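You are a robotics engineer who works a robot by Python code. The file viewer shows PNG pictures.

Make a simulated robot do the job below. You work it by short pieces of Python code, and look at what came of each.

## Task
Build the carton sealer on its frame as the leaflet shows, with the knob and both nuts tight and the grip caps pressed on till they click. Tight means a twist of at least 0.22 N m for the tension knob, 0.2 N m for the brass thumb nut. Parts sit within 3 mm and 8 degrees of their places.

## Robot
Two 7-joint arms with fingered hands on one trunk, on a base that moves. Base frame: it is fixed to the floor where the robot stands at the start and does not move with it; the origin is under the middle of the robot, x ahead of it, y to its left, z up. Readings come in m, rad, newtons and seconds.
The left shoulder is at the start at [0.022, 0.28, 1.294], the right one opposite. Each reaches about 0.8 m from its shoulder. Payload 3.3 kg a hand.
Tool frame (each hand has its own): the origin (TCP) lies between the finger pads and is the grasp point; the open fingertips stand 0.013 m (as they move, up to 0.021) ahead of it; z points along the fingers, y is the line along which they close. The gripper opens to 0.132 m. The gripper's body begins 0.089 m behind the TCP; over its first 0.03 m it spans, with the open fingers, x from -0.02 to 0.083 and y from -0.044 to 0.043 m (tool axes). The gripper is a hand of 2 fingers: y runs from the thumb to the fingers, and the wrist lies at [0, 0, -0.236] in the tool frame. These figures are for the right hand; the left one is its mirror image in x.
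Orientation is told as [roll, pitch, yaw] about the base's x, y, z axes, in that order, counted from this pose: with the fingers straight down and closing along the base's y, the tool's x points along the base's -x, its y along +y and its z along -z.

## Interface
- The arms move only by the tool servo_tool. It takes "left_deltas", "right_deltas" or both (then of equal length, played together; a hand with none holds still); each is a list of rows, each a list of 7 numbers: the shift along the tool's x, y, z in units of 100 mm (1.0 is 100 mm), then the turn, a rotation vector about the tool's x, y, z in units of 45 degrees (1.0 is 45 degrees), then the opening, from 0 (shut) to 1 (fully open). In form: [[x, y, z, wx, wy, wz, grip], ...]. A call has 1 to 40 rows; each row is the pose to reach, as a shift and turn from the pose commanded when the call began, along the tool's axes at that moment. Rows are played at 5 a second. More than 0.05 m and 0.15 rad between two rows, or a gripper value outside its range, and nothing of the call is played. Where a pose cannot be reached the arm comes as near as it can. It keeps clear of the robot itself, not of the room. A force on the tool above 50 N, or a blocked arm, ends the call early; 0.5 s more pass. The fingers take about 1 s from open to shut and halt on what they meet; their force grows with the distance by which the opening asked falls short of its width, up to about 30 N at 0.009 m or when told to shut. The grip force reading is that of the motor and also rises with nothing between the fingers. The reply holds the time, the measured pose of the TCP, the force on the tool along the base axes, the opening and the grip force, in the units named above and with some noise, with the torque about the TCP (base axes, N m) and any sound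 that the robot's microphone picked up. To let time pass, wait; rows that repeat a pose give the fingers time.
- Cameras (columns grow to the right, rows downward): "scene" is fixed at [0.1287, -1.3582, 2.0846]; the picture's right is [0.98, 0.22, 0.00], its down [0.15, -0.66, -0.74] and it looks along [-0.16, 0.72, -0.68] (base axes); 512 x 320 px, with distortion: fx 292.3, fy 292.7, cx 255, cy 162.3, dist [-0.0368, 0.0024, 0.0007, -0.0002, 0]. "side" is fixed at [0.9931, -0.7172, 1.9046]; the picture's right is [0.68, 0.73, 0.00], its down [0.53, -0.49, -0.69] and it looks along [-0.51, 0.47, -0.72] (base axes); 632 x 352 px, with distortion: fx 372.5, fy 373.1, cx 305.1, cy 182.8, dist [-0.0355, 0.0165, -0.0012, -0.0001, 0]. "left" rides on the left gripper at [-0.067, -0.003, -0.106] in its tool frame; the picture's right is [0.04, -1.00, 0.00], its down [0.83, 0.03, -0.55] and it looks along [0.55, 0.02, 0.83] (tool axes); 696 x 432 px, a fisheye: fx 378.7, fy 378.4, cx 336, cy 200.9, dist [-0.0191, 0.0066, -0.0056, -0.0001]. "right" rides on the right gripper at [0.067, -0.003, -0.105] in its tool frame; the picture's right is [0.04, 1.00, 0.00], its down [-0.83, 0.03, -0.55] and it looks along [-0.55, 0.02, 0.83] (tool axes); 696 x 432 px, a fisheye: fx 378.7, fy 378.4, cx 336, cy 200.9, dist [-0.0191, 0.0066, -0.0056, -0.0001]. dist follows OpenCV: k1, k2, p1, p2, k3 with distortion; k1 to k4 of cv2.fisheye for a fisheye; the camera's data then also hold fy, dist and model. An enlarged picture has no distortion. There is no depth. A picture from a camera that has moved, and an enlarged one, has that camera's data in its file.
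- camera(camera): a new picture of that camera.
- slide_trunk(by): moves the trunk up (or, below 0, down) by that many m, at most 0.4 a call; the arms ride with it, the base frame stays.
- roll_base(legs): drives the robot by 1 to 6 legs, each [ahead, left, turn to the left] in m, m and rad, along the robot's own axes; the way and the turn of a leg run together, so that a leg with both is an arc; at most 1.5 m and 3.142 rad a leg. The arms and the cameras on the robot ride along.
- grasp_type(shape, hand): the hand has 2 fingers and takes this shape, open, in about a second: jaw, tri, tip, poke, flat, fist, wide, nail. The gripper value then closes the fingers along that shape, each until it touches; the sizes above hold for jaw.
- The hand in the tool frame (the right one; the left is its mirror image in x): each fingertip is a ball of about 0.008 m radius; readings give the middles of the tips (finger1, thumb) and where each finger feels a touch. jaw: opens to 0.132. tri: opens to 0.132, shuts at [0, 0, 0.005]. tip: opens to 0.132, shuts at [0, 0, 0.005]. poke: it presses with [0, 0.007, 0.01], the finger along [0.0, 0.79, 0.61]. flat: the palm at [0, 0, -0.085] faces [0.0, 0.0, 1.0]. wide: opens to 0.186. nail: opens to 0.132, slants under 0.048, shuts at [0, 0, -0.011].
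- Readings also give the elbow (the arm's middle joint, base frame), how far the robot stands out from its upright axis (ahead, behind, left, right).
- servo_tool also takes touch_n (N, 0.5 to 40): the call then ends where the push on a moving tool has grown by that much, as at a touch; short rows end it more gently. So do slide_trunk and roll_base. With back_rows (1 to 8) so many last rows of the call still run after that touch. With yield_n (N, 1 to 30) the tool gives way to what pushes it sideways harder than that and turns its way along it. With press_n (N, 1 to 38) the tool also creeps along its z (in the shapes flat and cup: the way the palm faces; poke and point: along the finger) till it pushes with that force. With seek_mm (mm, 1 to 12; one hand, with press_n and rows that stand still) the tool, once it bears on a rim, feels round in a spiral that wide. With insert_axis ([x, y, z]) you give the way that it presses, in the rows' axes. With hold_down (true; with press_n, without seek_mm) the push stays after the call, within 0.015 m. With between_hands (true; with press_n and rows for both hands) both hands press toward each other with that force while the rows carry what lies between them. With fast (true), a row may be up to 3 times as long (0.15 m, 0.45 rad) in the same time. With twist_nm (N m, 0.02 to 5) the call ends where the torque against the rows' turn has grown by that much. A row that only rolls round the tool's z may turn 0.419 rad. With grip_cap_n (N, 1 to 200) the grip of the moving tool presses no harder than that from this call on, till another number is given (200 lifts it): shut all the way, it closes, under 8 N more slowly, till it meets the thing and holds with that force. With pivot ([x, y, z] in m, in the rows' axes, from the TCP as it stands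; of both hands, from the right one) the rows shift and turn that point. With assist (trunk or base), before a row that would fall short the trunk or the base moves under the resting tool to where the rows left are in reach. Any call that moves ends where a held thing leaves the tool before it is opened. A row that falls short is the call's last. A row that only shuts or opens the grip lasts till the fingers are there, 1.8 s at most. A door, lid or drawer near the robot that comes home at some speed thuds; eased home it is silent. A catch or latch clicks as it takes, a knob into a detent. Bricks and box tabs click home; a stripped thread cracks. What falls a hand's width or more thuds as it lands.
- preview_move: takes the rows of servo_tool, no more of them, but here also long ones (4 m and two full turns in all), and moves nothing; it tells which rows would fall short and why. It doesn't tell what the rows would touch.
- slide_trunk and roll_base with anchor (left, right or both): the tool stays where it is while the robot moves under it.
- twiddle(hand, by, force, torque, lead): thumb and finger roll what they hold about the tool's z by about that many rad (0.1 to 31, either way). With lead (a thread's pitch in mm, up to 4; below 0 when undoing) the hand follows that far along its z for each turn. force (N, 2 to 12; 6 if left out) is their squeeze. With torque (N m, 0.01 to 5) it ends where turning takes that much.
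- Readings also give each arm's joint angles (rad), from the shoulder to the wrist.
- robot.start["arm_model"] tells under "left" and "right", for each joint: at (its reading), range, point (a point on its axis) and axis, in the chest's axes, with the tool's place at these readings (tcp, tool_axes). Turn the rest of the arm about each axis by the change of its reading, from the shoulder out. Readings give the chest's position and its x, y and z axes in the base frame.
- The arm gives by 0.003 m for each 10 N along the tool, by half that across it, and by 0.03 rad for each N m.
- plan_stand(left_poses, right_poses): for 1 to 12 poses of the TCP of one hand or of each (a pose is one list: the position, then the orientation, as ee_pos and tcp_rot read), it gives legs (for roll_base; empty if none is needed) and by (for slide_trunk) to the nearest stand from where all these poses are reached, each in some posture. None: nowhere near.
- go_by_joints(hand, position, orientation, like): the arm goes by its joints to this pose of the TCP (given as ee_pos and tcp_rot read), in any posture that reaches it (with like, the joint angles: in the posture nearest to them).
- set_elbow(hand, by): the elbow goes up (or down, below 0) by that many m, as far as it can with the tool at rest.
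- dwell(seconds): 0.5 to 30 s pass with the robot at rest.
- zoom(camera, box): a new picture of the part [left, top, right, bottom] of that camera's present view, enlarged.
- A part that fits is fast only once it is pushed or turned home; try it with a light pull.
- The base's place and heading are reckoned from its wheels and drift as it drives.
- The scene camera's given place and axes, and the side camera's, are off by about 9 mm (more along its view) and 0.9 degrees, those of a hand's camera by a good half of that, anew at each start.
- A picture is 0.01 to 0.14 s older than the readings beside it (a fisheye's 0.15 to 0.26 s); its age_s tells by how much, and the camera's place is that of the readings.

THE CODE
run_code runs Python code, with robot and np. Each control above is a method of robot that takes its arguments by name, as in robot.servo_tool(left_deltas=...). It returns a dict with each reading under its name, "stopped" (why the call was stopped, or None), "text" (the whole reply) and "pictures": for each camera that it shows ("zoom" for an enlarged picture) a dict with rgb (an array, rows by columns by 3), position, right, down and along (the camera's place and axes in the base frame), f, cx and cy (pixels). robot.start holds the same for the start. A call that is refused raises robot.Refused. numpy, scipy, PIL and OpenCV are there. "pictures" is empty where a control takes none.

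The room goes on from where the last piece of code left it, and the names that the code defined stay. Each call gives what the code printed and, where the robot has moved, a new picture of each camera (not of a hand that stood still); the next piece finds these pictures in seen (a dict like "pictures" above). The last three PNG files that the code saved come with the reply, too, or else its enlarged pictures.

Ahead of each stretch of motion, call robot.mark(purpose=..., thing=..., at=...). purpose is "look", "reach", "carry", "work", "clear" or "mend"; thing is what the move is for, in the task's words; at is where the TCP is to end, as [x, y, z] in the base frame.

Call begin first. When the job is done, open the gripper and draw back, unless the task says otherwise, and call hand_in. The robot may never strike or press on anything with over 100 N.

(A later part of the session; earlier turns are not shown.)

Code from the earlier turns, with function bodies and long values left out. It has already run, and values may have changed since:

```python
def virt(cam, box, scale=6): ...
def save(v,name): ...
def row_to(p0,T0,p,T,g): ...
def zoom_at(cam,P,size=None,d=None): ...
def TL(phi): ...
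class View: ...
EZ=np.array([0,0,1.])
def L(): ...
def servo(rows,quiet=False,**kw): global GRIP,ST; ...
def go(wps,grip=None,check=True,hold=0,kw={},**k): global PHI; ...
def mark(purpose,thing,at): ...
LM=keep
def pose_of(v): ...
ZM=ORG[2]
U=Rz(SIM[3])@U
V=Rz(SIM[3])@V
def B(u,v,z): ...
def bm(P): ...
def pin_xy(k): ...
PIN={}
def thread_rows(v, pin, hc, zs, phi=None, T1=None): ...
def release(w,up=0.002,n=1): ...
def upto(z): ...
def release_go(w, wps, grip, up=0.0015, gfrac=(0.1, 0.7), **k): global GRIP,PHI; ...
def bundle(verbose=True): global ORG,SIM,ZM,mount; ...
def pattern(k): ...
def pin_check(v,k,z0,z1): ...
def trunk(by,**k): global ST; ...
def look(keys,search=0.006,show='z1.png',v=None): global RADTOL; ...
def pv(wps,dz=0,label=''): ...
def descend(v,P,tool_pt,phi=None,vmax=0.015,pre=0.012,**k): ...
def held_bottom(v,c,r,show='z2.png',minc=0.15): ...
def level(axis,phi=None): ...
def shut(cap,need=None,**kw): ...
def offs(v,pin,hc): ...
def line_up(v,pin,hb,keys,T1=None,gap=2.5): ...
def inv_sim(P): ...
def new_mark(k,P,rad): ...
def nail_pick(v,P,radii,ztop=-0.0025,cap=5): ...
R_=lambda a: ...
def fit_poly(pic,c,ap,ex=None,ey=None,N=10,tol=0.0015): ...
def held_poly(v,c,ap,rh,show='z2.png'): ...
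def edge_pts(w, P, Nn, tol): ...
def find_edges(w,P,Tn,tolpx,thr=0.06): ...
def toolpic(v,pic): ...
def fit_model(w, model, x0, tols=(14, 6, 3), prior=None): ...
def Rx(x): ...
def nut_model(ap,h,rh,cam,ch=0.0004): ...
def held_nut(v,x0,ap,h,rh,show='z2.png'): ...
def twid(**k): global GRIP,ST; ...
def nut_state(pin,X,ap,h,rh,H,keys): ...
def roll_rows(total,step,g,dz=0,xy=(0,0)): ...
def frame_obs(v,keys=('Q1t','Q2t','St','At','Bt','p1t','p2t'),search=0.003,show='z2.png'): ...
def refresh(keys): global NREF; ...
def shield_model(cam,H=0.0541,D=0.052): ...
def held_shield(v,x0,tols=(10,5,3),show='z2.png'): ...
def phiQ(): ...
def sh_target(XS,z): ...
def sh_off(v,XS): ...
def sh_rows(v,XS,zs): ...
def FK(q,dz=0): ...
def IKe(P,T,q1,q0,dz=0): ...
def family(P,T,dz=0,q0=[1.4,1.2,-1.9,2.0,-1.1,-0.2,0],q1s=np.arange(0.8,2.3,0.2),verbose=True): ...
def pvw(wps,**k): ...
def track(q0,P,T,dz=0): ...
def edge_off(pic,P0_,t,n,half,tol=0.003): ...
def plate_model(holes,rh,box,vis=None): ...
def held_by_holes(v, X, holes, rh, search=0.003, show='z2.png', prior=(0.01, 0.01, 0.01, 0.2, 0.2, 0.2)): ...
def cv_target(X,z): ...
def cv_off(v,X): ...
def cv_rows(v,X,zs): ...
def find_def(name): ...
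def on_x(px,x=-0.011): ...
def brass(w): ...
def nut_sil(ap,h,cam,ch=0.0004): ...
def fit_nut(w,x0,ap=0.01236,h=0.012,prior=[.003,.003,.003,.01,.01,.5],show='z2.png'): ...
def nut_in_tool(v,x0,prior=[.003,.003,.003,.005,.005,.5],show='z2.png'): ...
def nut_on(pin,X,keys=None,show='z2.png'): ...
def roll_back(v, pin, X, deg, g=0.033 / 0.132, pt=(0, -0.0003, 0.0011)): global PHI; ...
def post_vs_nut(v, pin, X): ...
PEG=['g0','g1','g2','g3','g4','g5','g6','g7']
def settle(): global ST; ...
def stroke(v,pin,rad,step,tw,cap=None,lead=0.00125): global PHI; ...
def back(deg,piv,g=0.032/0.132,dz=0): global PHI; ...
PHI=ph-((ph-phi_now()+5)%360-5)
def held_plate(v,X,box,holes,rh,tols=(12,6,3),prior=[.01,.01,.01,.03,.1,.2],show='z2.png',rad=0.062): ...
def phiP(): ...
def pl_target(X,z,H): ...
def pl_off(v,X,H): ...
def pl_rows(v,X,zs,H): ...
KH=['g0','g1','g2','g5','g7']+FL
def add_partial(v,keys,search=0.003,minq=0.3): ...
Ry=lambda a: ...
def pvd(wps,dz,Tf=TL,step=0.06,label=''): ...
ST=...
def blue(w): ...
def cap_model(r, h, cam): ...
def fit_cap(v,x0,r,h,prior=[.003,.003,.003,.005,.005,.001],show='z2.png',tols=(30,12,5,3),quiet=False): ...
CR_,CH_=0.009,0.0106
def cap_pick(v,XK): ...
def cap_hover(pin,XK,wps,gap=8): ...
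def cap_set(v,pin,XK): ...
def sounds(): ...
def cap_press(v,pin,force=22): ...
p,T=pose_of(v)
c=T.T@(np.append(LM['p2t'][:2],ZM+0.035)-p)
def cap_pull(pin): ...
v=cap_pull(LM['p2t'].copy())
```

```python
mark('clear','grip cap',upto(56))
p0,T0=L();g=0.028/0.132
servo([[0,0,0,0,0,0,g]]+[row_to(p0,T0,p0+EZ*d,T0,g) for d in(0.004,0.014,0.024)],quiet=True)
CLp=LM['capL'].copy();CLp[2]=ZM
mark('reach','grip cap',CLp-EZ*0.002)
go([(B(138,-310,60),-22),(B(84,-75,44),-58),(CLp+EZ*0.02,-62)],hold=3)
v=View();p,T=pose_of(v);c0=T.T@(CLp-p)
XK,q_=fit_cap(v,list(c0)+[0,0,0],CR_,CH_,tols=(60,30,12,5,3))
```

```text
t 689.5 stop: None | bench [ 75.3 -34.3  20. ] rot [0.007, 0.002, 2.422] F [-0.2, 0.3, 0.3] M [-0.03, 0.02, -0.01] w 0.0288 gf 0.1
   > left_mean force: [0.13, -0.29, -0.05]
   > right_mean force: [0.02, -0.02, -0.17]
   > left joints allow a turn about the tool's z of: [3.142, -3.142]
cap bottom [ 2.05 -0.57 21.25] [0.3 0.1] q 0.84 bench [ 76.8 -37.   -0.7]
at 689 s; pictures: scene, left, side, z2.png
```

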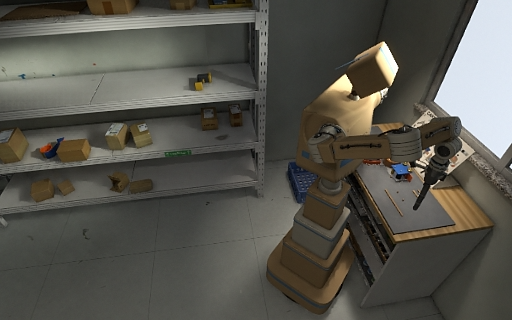

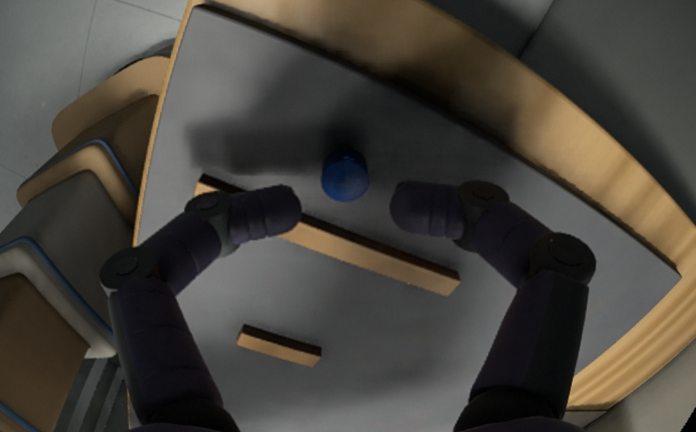

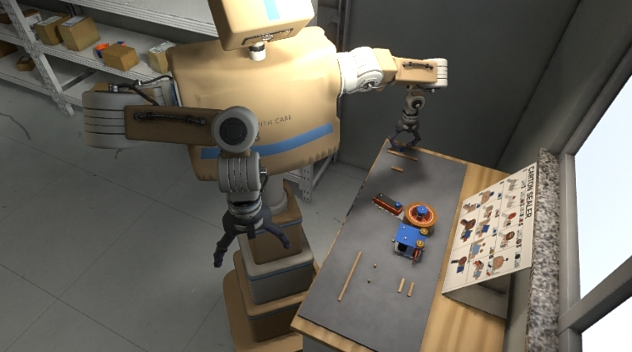

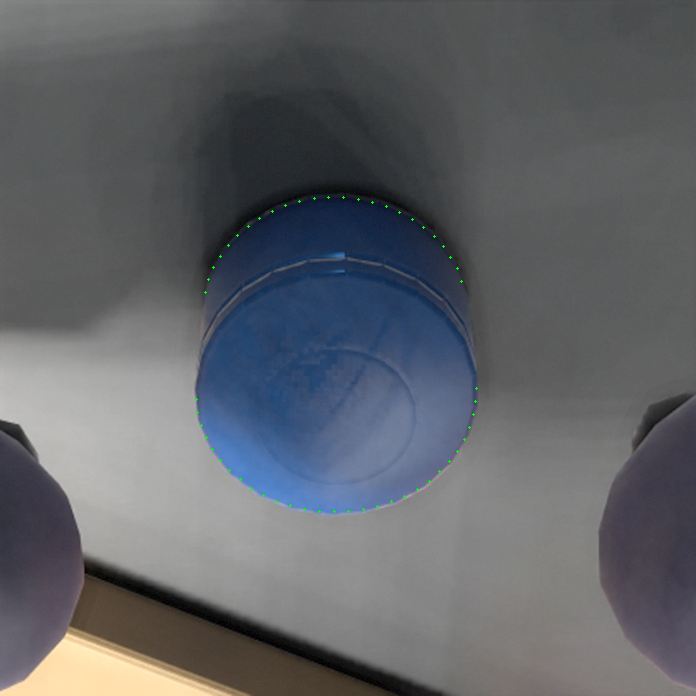

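```python
print(edge_off(v.zoom(B(60,-68,7.4),0.03),B(60,-68,7.4),U,V,0.015,0.012))
XK=cap_pick(v,XK)
```

```text
[(np.float64(-11.7), 0.015), (np.float64(-11.1), 0.015), (np.float64(-10.95), 0.015), (np.float64(-10.25), 0.016), (np.float64(-9.9), 0.017), (np.float64(-9.8), 0.018), (np.float64(-9.5), 0.017), (np.float64(-8.75), 0.015), (np.float64(-8.6), 0.017), (np.float64(-8.3), 0.019), (np.float64(-7.85), 0.072), (np.float64(-7.45), 0.061), (np.float64(-7.25), 0.052), (np.float64(-7.15), 0.052), (np.float64(-6.8), 0.025), (np.float64(-6.5), 0.021), (np.float64(-6.4), 0.019), (np.float64(-6.1), 0.016), (np.float64(-5.95), 0.016), (np.float64(-5.85), 0.018), (np.float64(-5.7), 0.015), (np.float64(-5.6), 0.014), (np.float64(-4.8), 0.018), (np.float64(-4.55), 0.015), (np.float64(-4.25), 0.016), (np.float64(-4.1), 0.02), (np.float64(-3.95), 0.018), (np.float64(-3.85), 0.017), (np.float64(-3.2), 0.015), (np.float64(-2.65), 0.015), (np.float64(-2.55), 0.015), (np.float64(-2.25), 0.018), (np.float64(-1.95), 0.019), (np.float64(-1.8), 0.016), (np.float64(-1.65), 0.016), (np.float64(-1.35), 0.019), (np.float64(-0.95), 0.021), (np.float64(-0.7), 0.016), (np.float64(-0.25), 0.021), (np.float64(-0.15), 0.02), (np.float64(0.25), 0.021), (np.float64(0.4), 0.022), (np.float64(0.5), 0.02), (np.float64(1.0), 0.026), (np.float64(1.2), 0.021), (np.float64(1.35), 0.02), (np.float64(1.45), 0.02), (np.float64(1.65), 0.019), (np.float64(1.9), 0.022), (np.float64(2.1), 0.024), (np.float64(2.25), 0.021), (np.float64(2.4), 0.022), (np.float64(2.55), 0.021), (np.float64(2.8), 0.021), (np.float64(3.05), 0.028), (np.float64(3.15), 0.029), (np.float64(3.65), 0.038), (np.float64(3.9), 0.035), (np.float64(4.05), 0.032), (np.float64(4.25), 0.029), (np.float64(4.4), 0.031), (np.float64(4.7), 0.029), (np.float64(5.1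), 0.026), (np.float64(5.45), 0.022), (np.float64(5.65), 0.022), (np.float64(5.85), 0.022), (np.float64(6.05), 0.024), (np.float64(6.15), 0.021), (np.float64(6.6), 0.022), (np.float64(6.85), 0.02), (np.float64(6.95), 0.021), (np.float64(7.1), 0.021), (np.float64(7.35), 0.021), (np.float64(7.45), 0.019), (np.float64(7.7), 0.022), (np.float64(8.0), 0.024), (np.float64(8.1), 0.024), (np.float64(8.25), 0.025), (np.float64(8.55), 0.038), (np.float64(9.1), 0.035), (np.float64(9.5), 0.03), (np.float64(9.6), 0.031), (np.float64(9.75), 0.032), (np.float64(10.2), 0.023), (np.float64(10.4), 0.035), (np.float64(10.5), 0.036), (np.float64(11.3), 0.034)]
t 691.1 stop: None | bench [ 78.  -37.7  -0.4] rot [-0.004, -0.001, 2.423] F [0.1, -0.7, 0.4] M [-0.03, 0.01, 0.02] w 0.0288 gf 0.0
   > left_mean force: [-0.26, -0.2, 0.56]
   > right_mean force: [-0.01, -0.59, -0.27]
   > left joints allow a turn about the tool's z of: [3.142, -3.316]
cap bottom [-0.67  0.14  0.83] [-0.3  3.4] q 0.85 bench [ 77.1 -37.7  -0.9]
t 692.1 stop: None | bench [ 77.  -38.   -2.9] rot [-0.004, -0.001, 2.423] F [0.0, -1.0, 3.2] M [-0.04, -0.01, 0.01] w 0.029 gf 0.0
   > left_mean force: [-0.04, -0.19, 0.03]
   > left_touch: [[-0.0004, 0.018, -0.003], [0.0001, -0.0232, -0.0027]]
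   > right_mean force: [-0.13, 0.07, -0.03]
   > left joints allow a turn about the tool's z of: [3.142, -3.316]
t 693.2 stop: None | bench [ 78.1 -37.5  -3.2] rot [-0.006, -0.001, 2.423] F [-0.6, -1.1, 1.8] M [0.02, 0.04, -0.03] w 0.0147 gf 6.6
   > left_mean force: [-0.18, 0.65, 3.38]
   > left_touch: [[0.0002, 0.0107, -0.0083], [-0.0004, -0.012, -0.0083]]
   > right_mean force: [0.17, 0.2, 0.13]
   > left joints allow a turn about the tool's z of: [3.142, -3.316]
[[0.0, 0.0144, -0.0113], [-0.0002, -0.016, -0.011]]
t 694.6 stop: None | bench [ 77.5 -38.3  12.2] rot [-0.006, -0.001, 2.423] F [-0.8, 0.9, -0.4] M [0.01, -0.01, 0.05] w 0.0133 gf 6.9
   > left_touch: [[-0.0004, 0.0082, -0.011], [-0.0013, -0.0103, -0.013]]
   > left joints allow a turn about the tool's z of: [3.142, -3.142]
[[0.0003, 0.0134, -0.0105], [0.0001, -0.0163, -0.012]]
cap bottom [-1.01 -1.72 -2.66] [3.4 4.7] q 0.63 bench [ 79.8 -35.7  15.2]
at 695 s; pictures: scene, left, side, z1.png, z2.png
```

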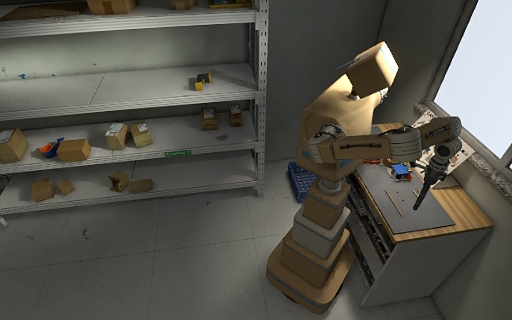

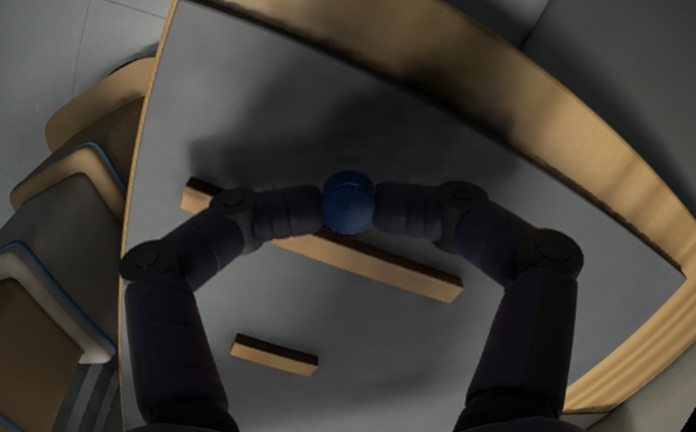

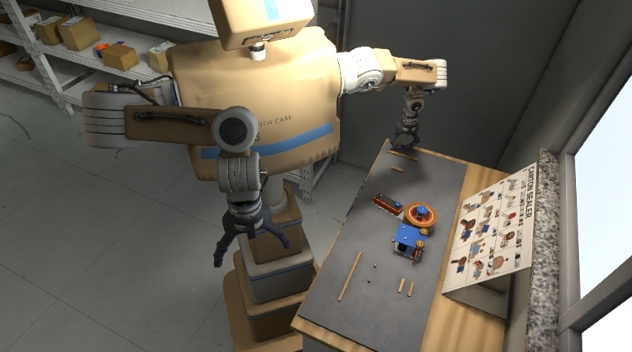

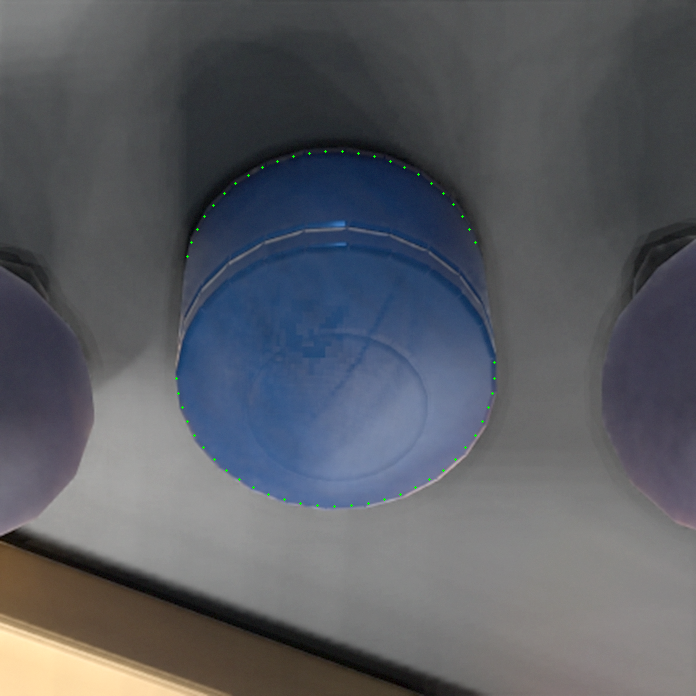

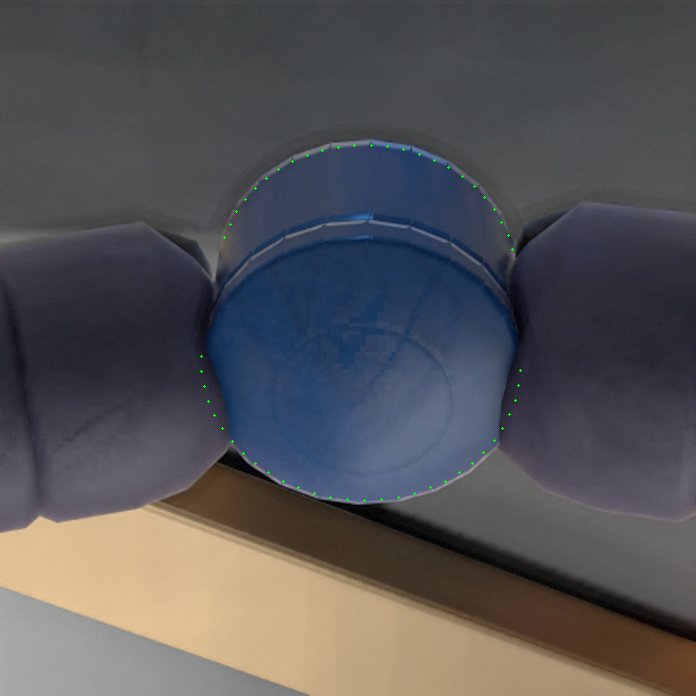

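```python
mark('carry','grip cap',LM['p1t']-EZ*0.008)
XK[3:5]=[0.02,0.02]
tg=LM['p1t']+EZ*0.008-TL(-14.5)@XK[:3]
go([(B(82,-80,32),-56),(B(88,-310,57),-20),(tg+EZ*0.006,-14.5),(tg,-14.5)],vmax=0.022,smooth=0.02,hold=2)
v=look(KH,search=0.004)
XK,q_=fit_cap(v,XK,CR_,CH_,prior=[.002,.002,.0005,.01,.01,.001]);print('off',np.round(offs(v,LM['p1t'],XK[:3]),2),ST['left_grip_force'])
PIN['p1']=LM['p1t'];pin_check(v,'p1',35.5,39.5)
```

```text
t 698.7 stop: None | bench [  83.8 -359.8   49.3] rot [-0.003, 0.001, -3.041] F [-0.2, -0.4, 0.3] M [0.0, -0.03, 0.0] w 0.0132 gf 2.8
   > left_mean force: [-0.02, -0.2, -0.62]
   > left_touch: [[-0.0013, 0.0075, -0.0115], [0.0003, -0.0085, -0.0115]]
   > right_mean force: [0.6, 0.22, -0.25]
   > left joints allow a turn about the tool's z of: [3.665, -2.094]
rms 0.51 mount [-2.4 -0.  -7.3 -1.6 -5.6 -5.8] view d [-0.2 -0.  -0.1 -0.   0.1 -0. ] last obs {'g0': 0.0}
cap bottom [-1.35 -1.28 -1.72] [1.2 1.2] q 0.59 bench [  83.2 -358.5   51.4]
off [-1.63  0.18  8.08] 2.8
p1 offset 2.21 dir 78 halfwidth 4.1
at 699 s; pictures: scene, left, side, z1.png, z2.png
```

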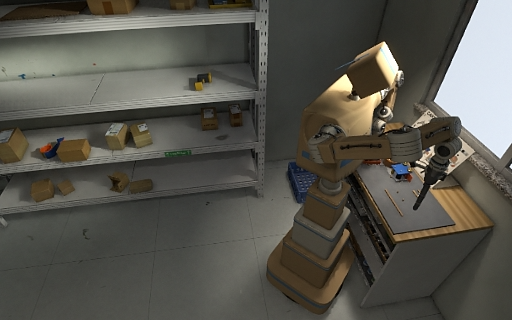

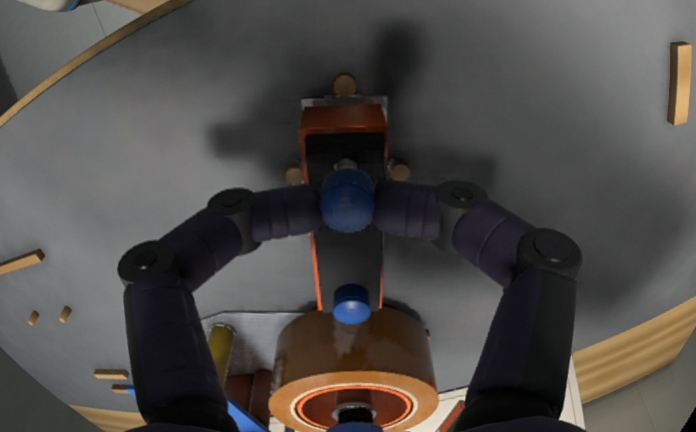

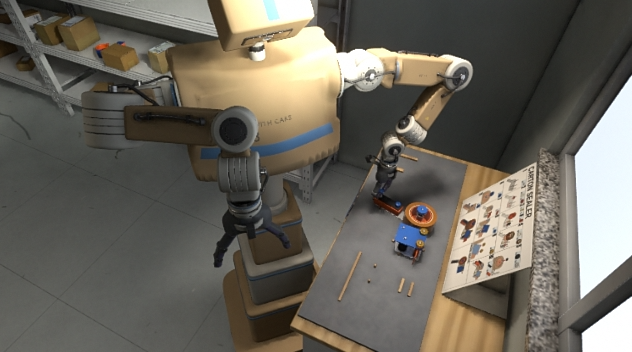

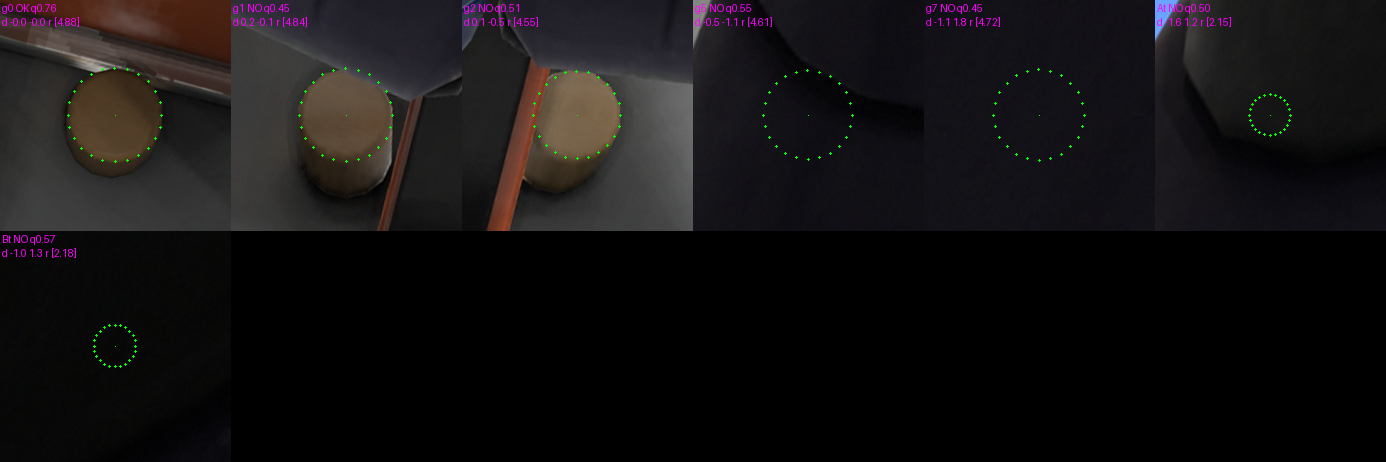

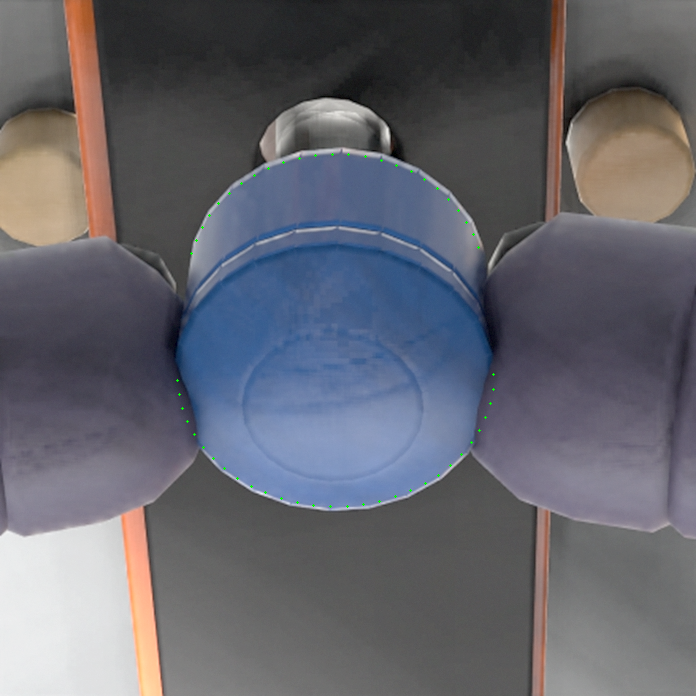

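```python
def cap_set(v,pin,XK):
    T1=TL(PHI);z0=bm(pin)[2]
    servo(thread_rows(v,pin,XK[:3],[z0+4.5,z0+2.5,z0+2.5,z0+2.5],T1=T1))
    v=look(KH,search=0.004,show=None);XK,q=fit_cap(v,XK,CR_,CH_,prior=[.002,.002,.0005,.01,.01,.001],show=None)
    o=offs(v,pin,XK[:3]);assert np.hypot(*o[:2])<2.5 and o[2]>0
    servo(thread_rows(v,pin,XK[:3],[z0+min(o[2]-0.3,2)]+list(z0-np.array([-1,0,1.5,3,4.5,6,7.5,8.5,8.5,8.5])),T1=T1),touch_n=2.5)
    v=look(KH,search=0.004,show=None);X,q=fit_cap(v,XK,CR_,CH_,prior=[.002,.002,.002,.01,.01,.001]);o=offs(v,pin,X[:3]);print('off',np.round(o,2))
    assert o[2]<-5.5,'not on the pin'
    return v,X
v,XK2=cap_set(v,LM['p1t'].copy(),XK)
mark('work','grip cap',LM['p1t'])
v=cap_press(v,LM['p1t'].copy())
p,T=pose_of(v);c=T.T@(np.append(LM['p1t'][:2],ZM+0.035)-p)
X,q_=fit_cap(v,list(c)+[0,0,0],CR_,CH_,prior=[.001,.001,.002,.01,.01,.001],show='z3.png');save(zoom_at('side',LM['p1t'],50),'z1.png')
```

```text
now off (u,v,z) [-1.63  0.18  8.08]
t 699.6 stop: None | bench [  84.6 -360.    42.7] rot [-0.001, -0.002, -3.032] F [-0.1, -0.2, 0.3] M [0.03, 0.02, -0.02] w 0.0132 gf 2.8
   > left_mean force: [0.13, 0.08, -0.03]
   > left_touch: [[-0.0012, 0.0076, -0.011], [-0.0001, -0.0092, -0.0118]]
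   > right_mean force: [-0.14, -0.29, 0.21]
   > left joints allow a turn about the tool's z of: [3.665, -2.094]
rms 0.51 mount [-2.4 -0.  -7.3 -1.6 -5.6 -5.8] view d [ 1.4  0.2  0.4  0.1 -0.6  0. ] last obs {'g0': 0.2}
cap bottom [-1.43 -1.28 -1.81] [1.2 1.3] q 0.62 bench [  85.2 -357.9   45.8]
now off (u,v,z) [0.4  0.79 2.45]
t 702.0 stop: None | bench [  84.8 -359.8   34.1] rot [-0.001, 0.006, -3.041] F [0.6, 0.3, -0.1] M [0.03, -0.02, 0.0] w 0.0132 gf 2.9
   > left_mean force: [0.57, -0.07, -0.58]
   > left_touch: [[-0.0006, 0.008, -0.0113], [-0.0011, -0.0091, -0.0116]]
   > right_mean force: [0.5, 0.07, -0.03]
   > left joints allow a turn about the tool's z of: [3.665, -2.094]
rms 0.51 mount [-2.4 -0.  -7.3 -1.6 -5.6 -5.8] view d [ 0.3 -0.5  0.1 -0.2 -0.1 -0.1] last obs {'g0': 0.1}
cap bottom [-1.62 -1.36 -2.42] [1.1 1.4] q 0.65 bench [  85.1 -358.9   35.7]
off [ 0.3  -0.2  -7.65]
t 705.7 stop: None | bench [  83.5 -360.6   49.4] rot [0.004, 0.004, -3.033] F [1.0, -0.4, -0.8] M [-0.01, -0.04, 0.0] w 0.0 gf 20.2
   > left_mean force: [0.13, 0.21, -0.2]
   > right_mean force: [0.13, 0.07, -0.23]
   > left joints allow a turn about the tool's z of: [3.665, -2.094]
[] [[-0.0001, 0.0033, -0.0103], [0.0009, -0.0069, -0.012]]
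rms 0.51 mount [-2.4 -0.  -7.3 -1.6 -5.6 -5.8] view d [-0.3 -0.3 -0.1 -0.1  0.1 -0. ] last obs {'g0': 0.0}
tcp over pin [-0.56 -0.71  6.67]
cap bottom [ 0.16 -1.4  13.58] [0.  0.1] q 0.40 bench [  84.5 -359.    36.4]
at 706 s; pictures: scene, left, side, z2.png, z3.png, z1.png
```

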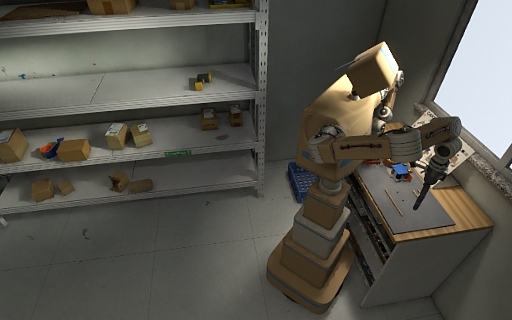

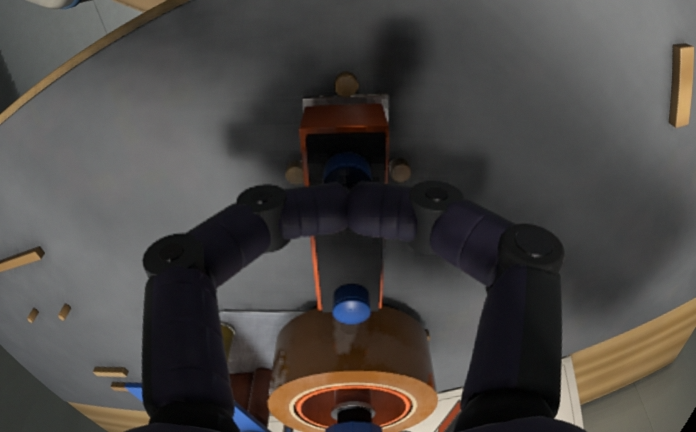

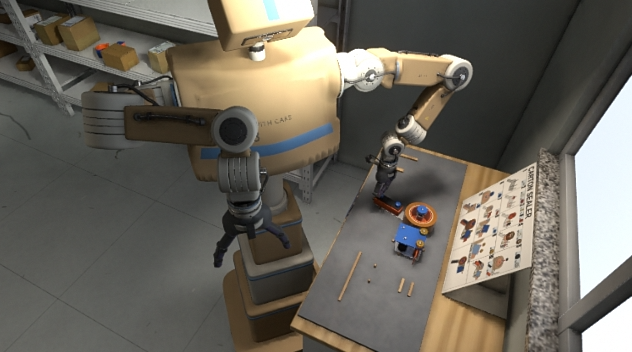

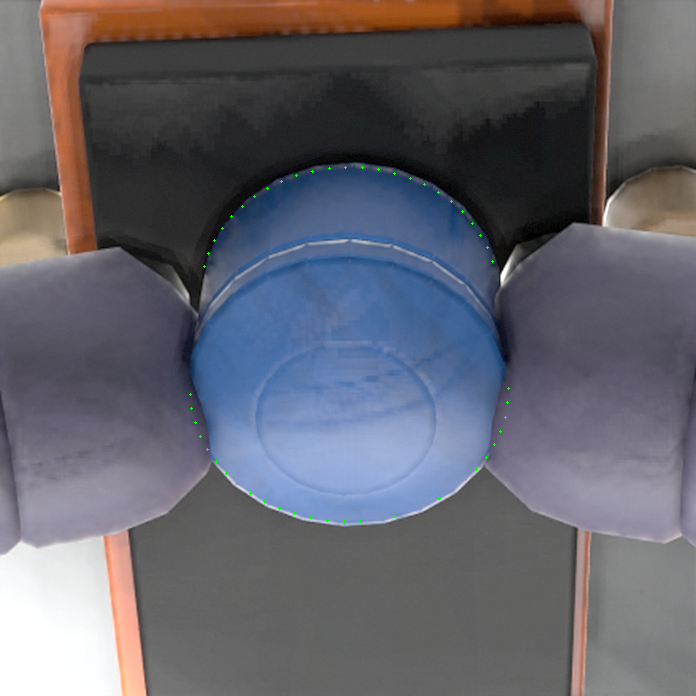

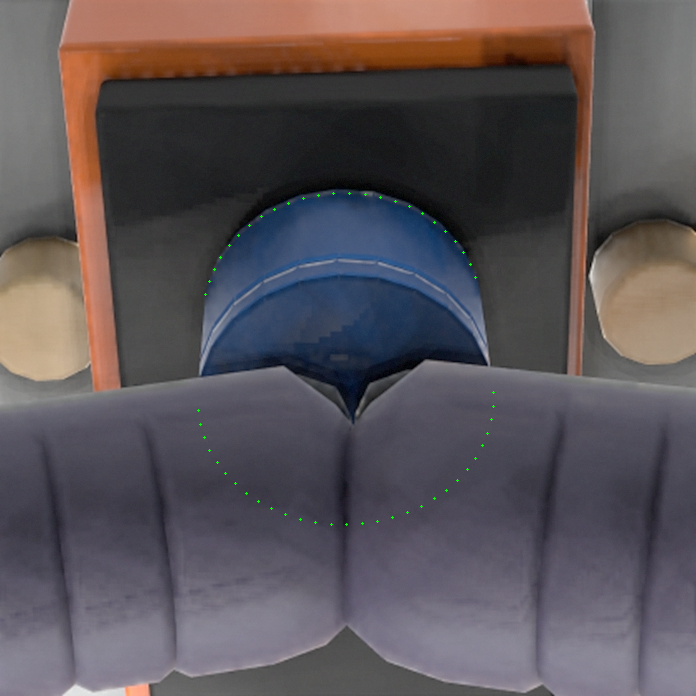

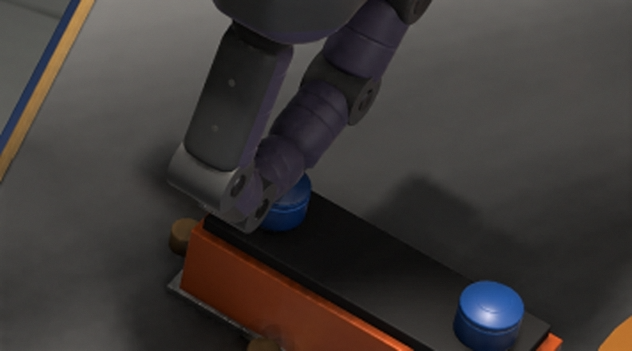

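```python
servo([[0.002,0,d/100,0,0,0,0.0] for d in[2,3.5]+list(np.arange(4.5,18,1.0))],touch_n=20)
print(sounds(),ST['left_fingertips'])
```

```text
t 708.4 stop: stopped in row 11 (left hand): the force on the tool changed by as much as was asked; the commanded pose now lies on the row's line, as far along as the tool got | bench [  83.1 -360.1   44. ] rot [0.004, 0.006, -3.032] F [1.3, 0.1, 4.4] M [-0.03, 0.04, -0.01] w 0.0 gf 20.1
   > left joints allow a turn about the tool's z of: [3.665, -2.094]
   > heard: snap
   > stopped in row 11 (left hand): the force on the tool changed by as much as was asked; the commanded pose now lies on the row's line, as far along as the tool got
['heard: snap'] [[0.0002, 0.0029, -0.012], [0.0003, -0.0075, -0.0127]]
at 708 s; pictures: scene, left, side
```

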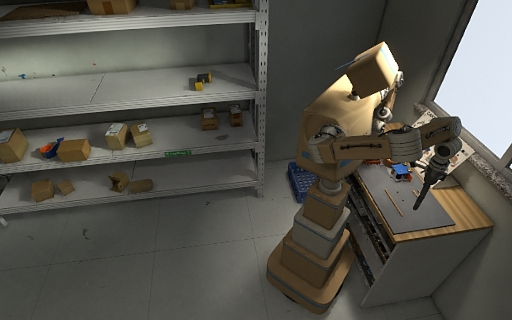

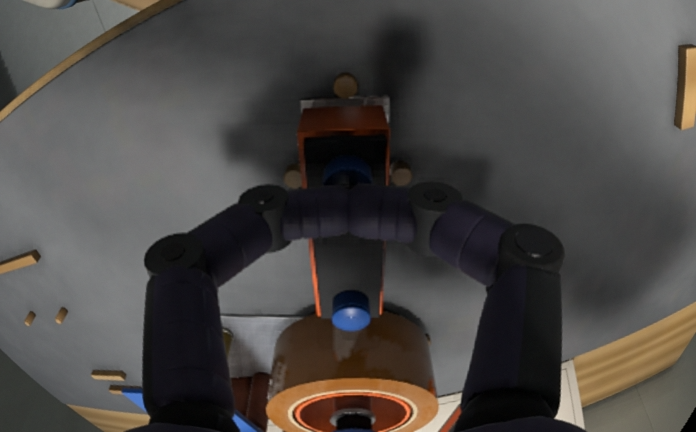

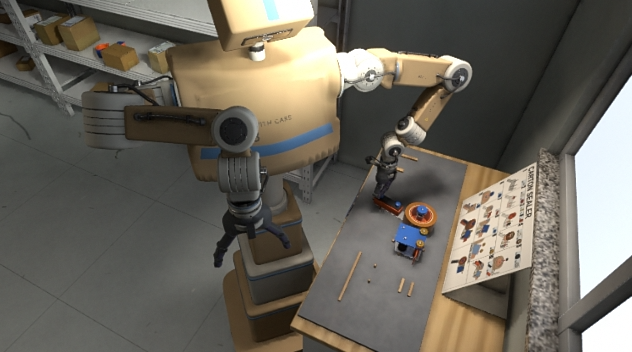

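```python
pin=LM['p1t'].copy();T1=TL(PHI);g=0.026/0.132
servo([[0,0,-0.03,0,0,0,0.0],[0,0,-0.03,0,0,0,g],[0,0,-0.03,0,0,0,g]],quiet=True)
v=look(KH,search=0.004,show=None);p,T=pose_of(v)
at=lambda z:row_to(p,T,np.array([pin[0],pin[1],ZM+z/1000])-T1@np.array([0,-0.0008,0]),T1,g)
servo([at(z) for z in(42,38,34.5,33.2,33.2,33.2)],touch_n=3)
v=look(KH,search=0.004,show=None);p,T=pose_of(v);c=T.T@(np.append(pin[:2],ZM+0.0345)-p);print(bm(p))
X,q_=fit_cap(v,list(c)+[0,0,0],CR_,CH_,prior=[.001,.001,.002,.01,.01,.001],show='z1.png')
shut(8)
servo([[0,0,-d/100,0,0,0,0.0] for d in(0.5,1,1.5,2,2.5,3,3,3)],touch_n=3);print(sounds())
v=look(KH,search=0.004,show=None);p,T=pose_of(v);c=T.T@(np.append(pin[:2],ZM+0.0345)-p);print(bm(p))
X,q_=fit_cap(v,list(c)+[0,0,0],CR_,CH_,prior=[.001,.001,.002,.01,.01,.001])
```

```text
rms 0.51 mount [-2.4 -0.  -7.3 -1.6 -5.6 -5.8] view d [ 0.7 -0.3  0.2 -0.1 -0.3 -0. ] last obs {'g0': 0.1}
t 711.4 stop: None | bench [  84.  -360.2   32.6] rot [-0.005, 0.002, -3.034] F [-0.2, 0.4, 0.5] M [0.03, 0.0, -0.02] w 0.0243 gf 0.0
   > left_mean force: [0.33, 0.03, -0.28]
   > right_mean force: [-0.08, -0.05, -0.18]
   > left joints allow a turn about the tool's z of: [3.665, -2.094]
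rms 0.51 mount [-2.4 -0.  -7.3 -1.6 -5.6 -5.8] view d [ 0.9 -0.   0.3 -0.  -0.4 -0. ] last obs {'g0': 0.1}
[  85.1 -360.    34.1]
cap bottom [-0.72 -1.1  -0.96] [0.1 5.2] q 0.80 bench [  84.6 -358.8   35. ]
t 713.0 stop: None | bench [  84.  -360.3   32.4] rot [-0.005, 0.002, -3.034] F [0.6, -0.8, 0.2] M [-0.01, 0.0, -0.02] w 0.0132 gf 7.7
   > left_mean force: [-0.07, -0.3, -0.21]
   > left_touch: [[-0.0004, 0.0086, -0.0117], [0.0003, -0.0095, -0.0123]]
   > right_mean force: [0.09, 0.1, -0.06]
   > left joints allow a turn about the tool's z of: [3.665, -2.094]
t 714.8 stop: None | bench [  83.8 -358.6   35. ] rot [-0.007, 0.002, -3.034] F [1.0, -0.8, -2.9] M [0.02, 0.02, 0.0] w 0.0117 gf 7.8
   > left_mean force: [0.37, -1.32, -2.26]
   > left_touch: [[0.0005, 0.0078, -0.0097], [0.0002, -0.0101, -0.01]]
   > right_mean force: [-0.32, -0.16, 0.1]
   > left joints allow a turn about the tool's z of: [3.665, -2.094]
[]
rms 0.51 mount [-2.4 -0.  -7.3 -1.6 -5.6 -5.8] view d [-0.7 -0.2 -0.2 -0.1  0.3 -0. ] last obs {'g0': 0.1}
[  85.2 -359.1   35.4]
cap bottom [-0.37 -0.99  0.67] [0.4 3.1] q 0.67 bench [  85.  -358.    34.7]
at 715 s; pictures: scene, left, side, z1.png, z2.png
```

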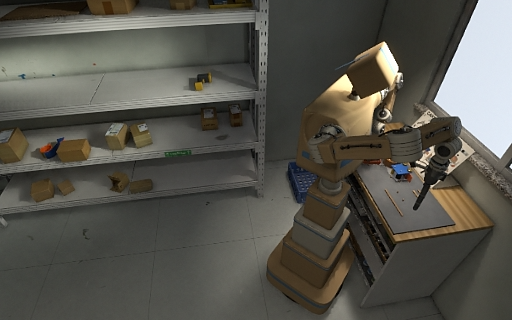

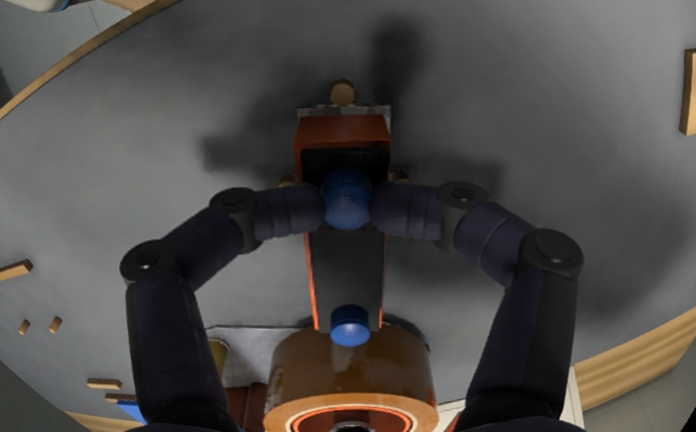

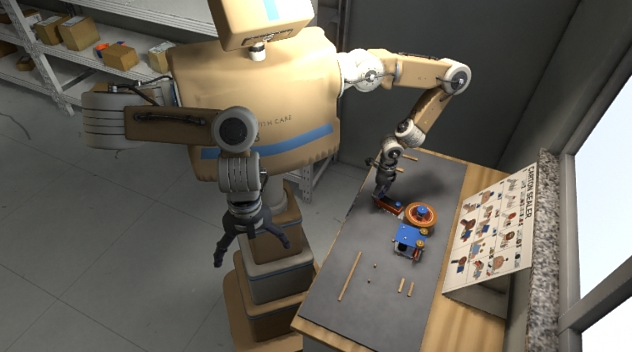

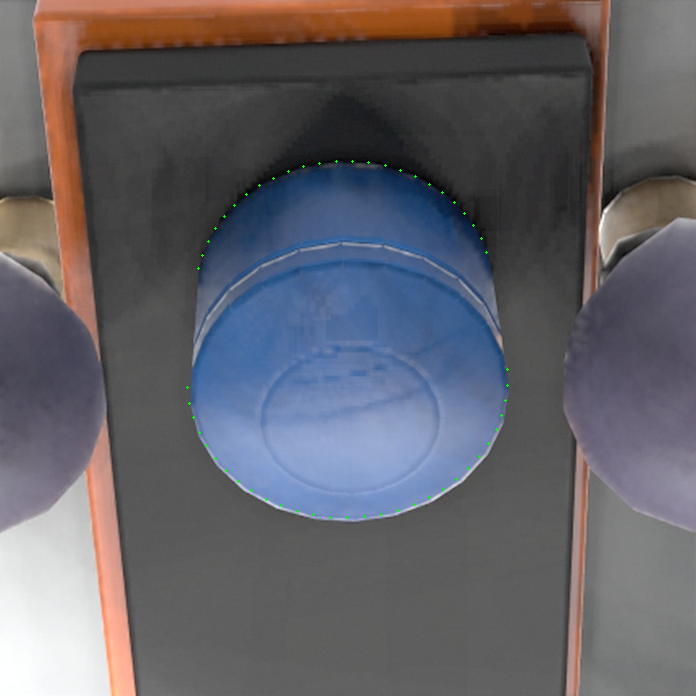

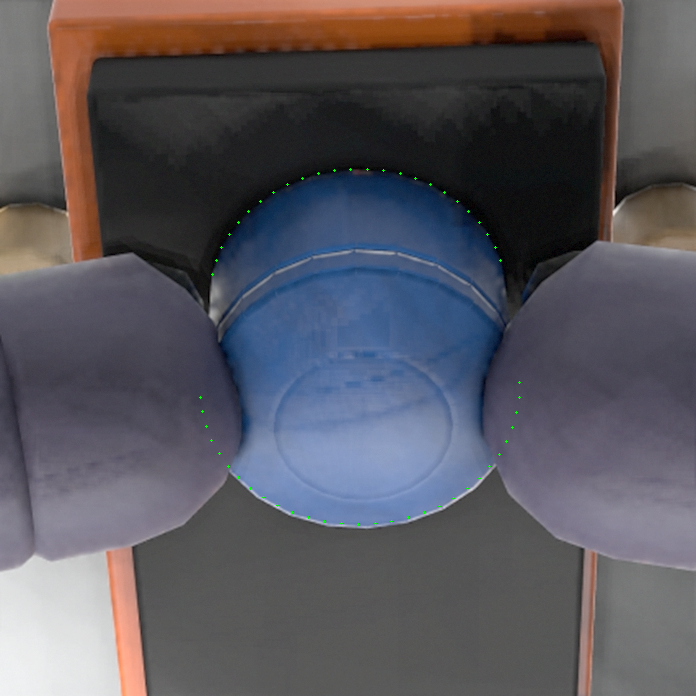

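```python
END=B(150,-225,150)
mark('clear','grip cap',END)
p0,T0=L();g=0.030/0.132
servo([row_to(p0,T0,p0-EZ*0.0015,T0,0.0),row_to(p0,T0,p0-EZ*0.0015,T0,g)]+[row_to(p0,T0,p0+EZ*d,T0,g) for d in(0.004,0.016,0.03)],quiet=True);print(sounds())
go([(B(100,-320,95),-25),(END,-70)],grip=1.0,gfrac=(0.2,0.9),hold=3,kw=dict(grip_cap_n=200));print(sounds())
v=look(PEG+['Q1t','Q2t','St','At','Bt'],search=0.004,show=None)
save(v.zoom(B(190,-440,40),0.14),'z1.png')
save(virt('side',[365,185,445,270],9),'z2.png')
save(virt('scene',[385,165,435,215],14),'z3.png')
```

```text
[]
t 719.7 stop: None | bench [ 152.  -223.6  148.3] rot [0.007, 0.0, 2.286] F [0.6, -0.2, -0.1] M [-0.01, 0.01, 0.01] w 0.1311 gf 0.1
   > left_mean force: [-0.03, 0.13, -0.33]
   > right_mean force: [0.02, -0.1, -0.01]
   > left joints allow a turn about the tool's z of: [2.443, -3.491]
[]
rms 0.51 mount [-2.4 -0.  -7.3 -1.6 -5.5 -5.8] view d [ 0.6 -0.7 -1.   0.4 -1.  -0.5] last obs {'g0': 0.1, 'g1': 0.7, 'g5': 0.9, 'Q1t': 0.1, 'Q2t': 0.4, 'St': 0.6, 'At': 0.5}
at 720 s; pictures: scene, left, side, z1.png, z2.png, z3.png
```

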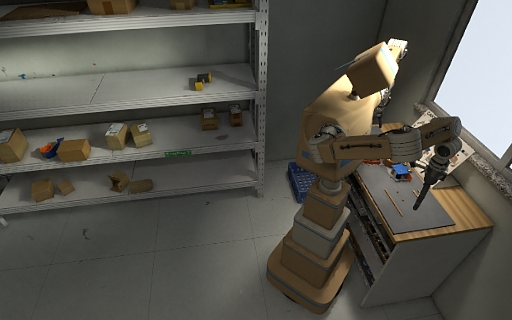

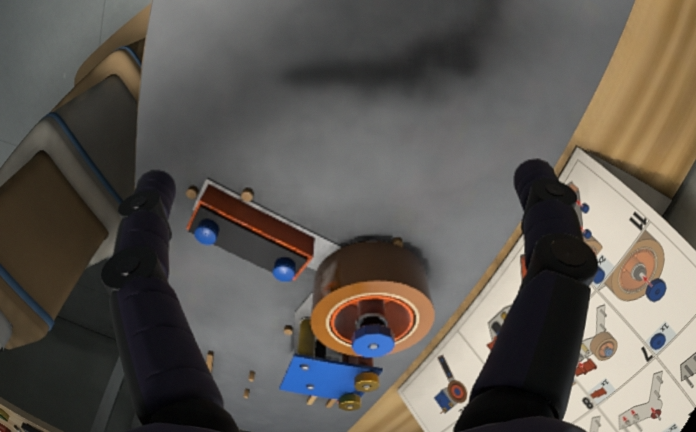

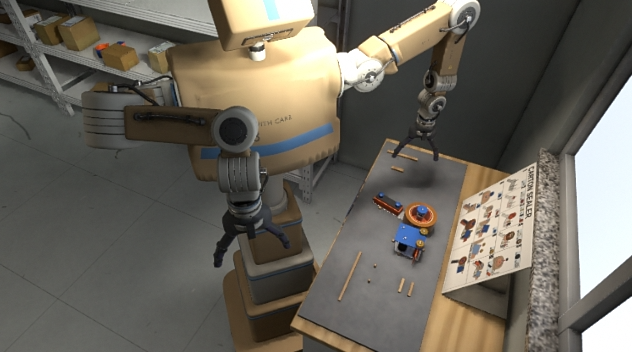

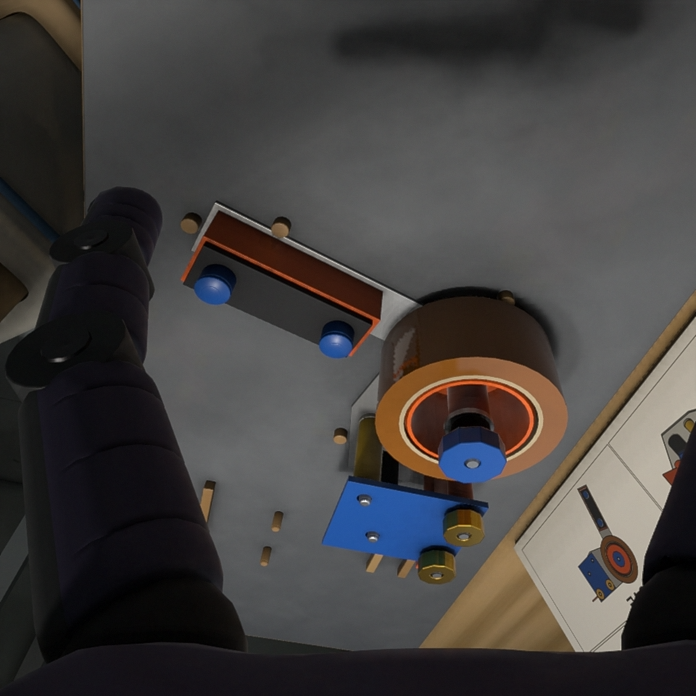

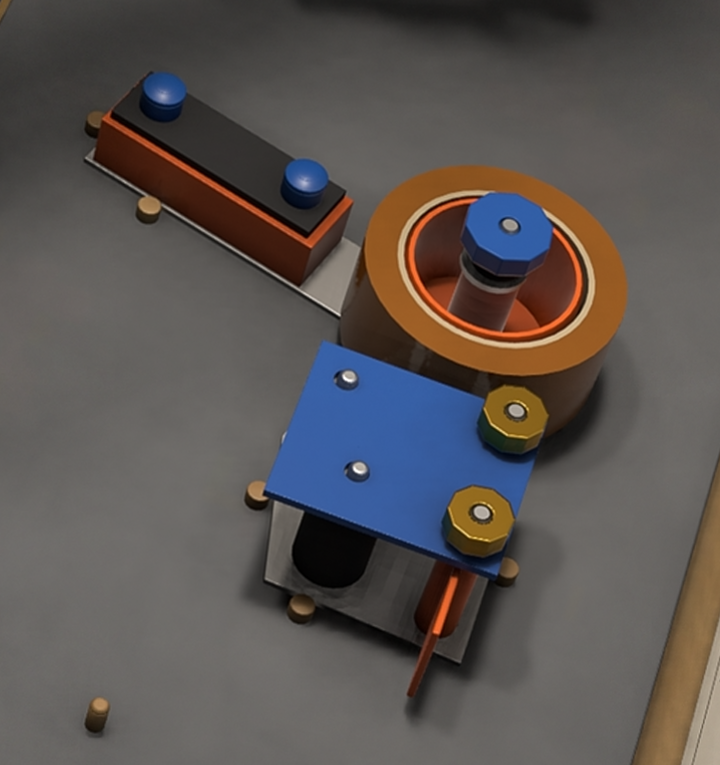

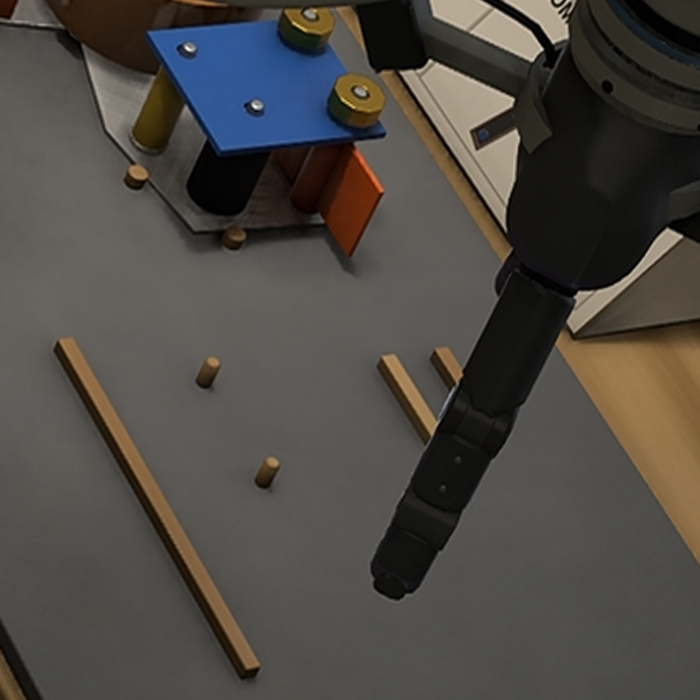

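Request:
hand_in()

```text
Handed in.
```

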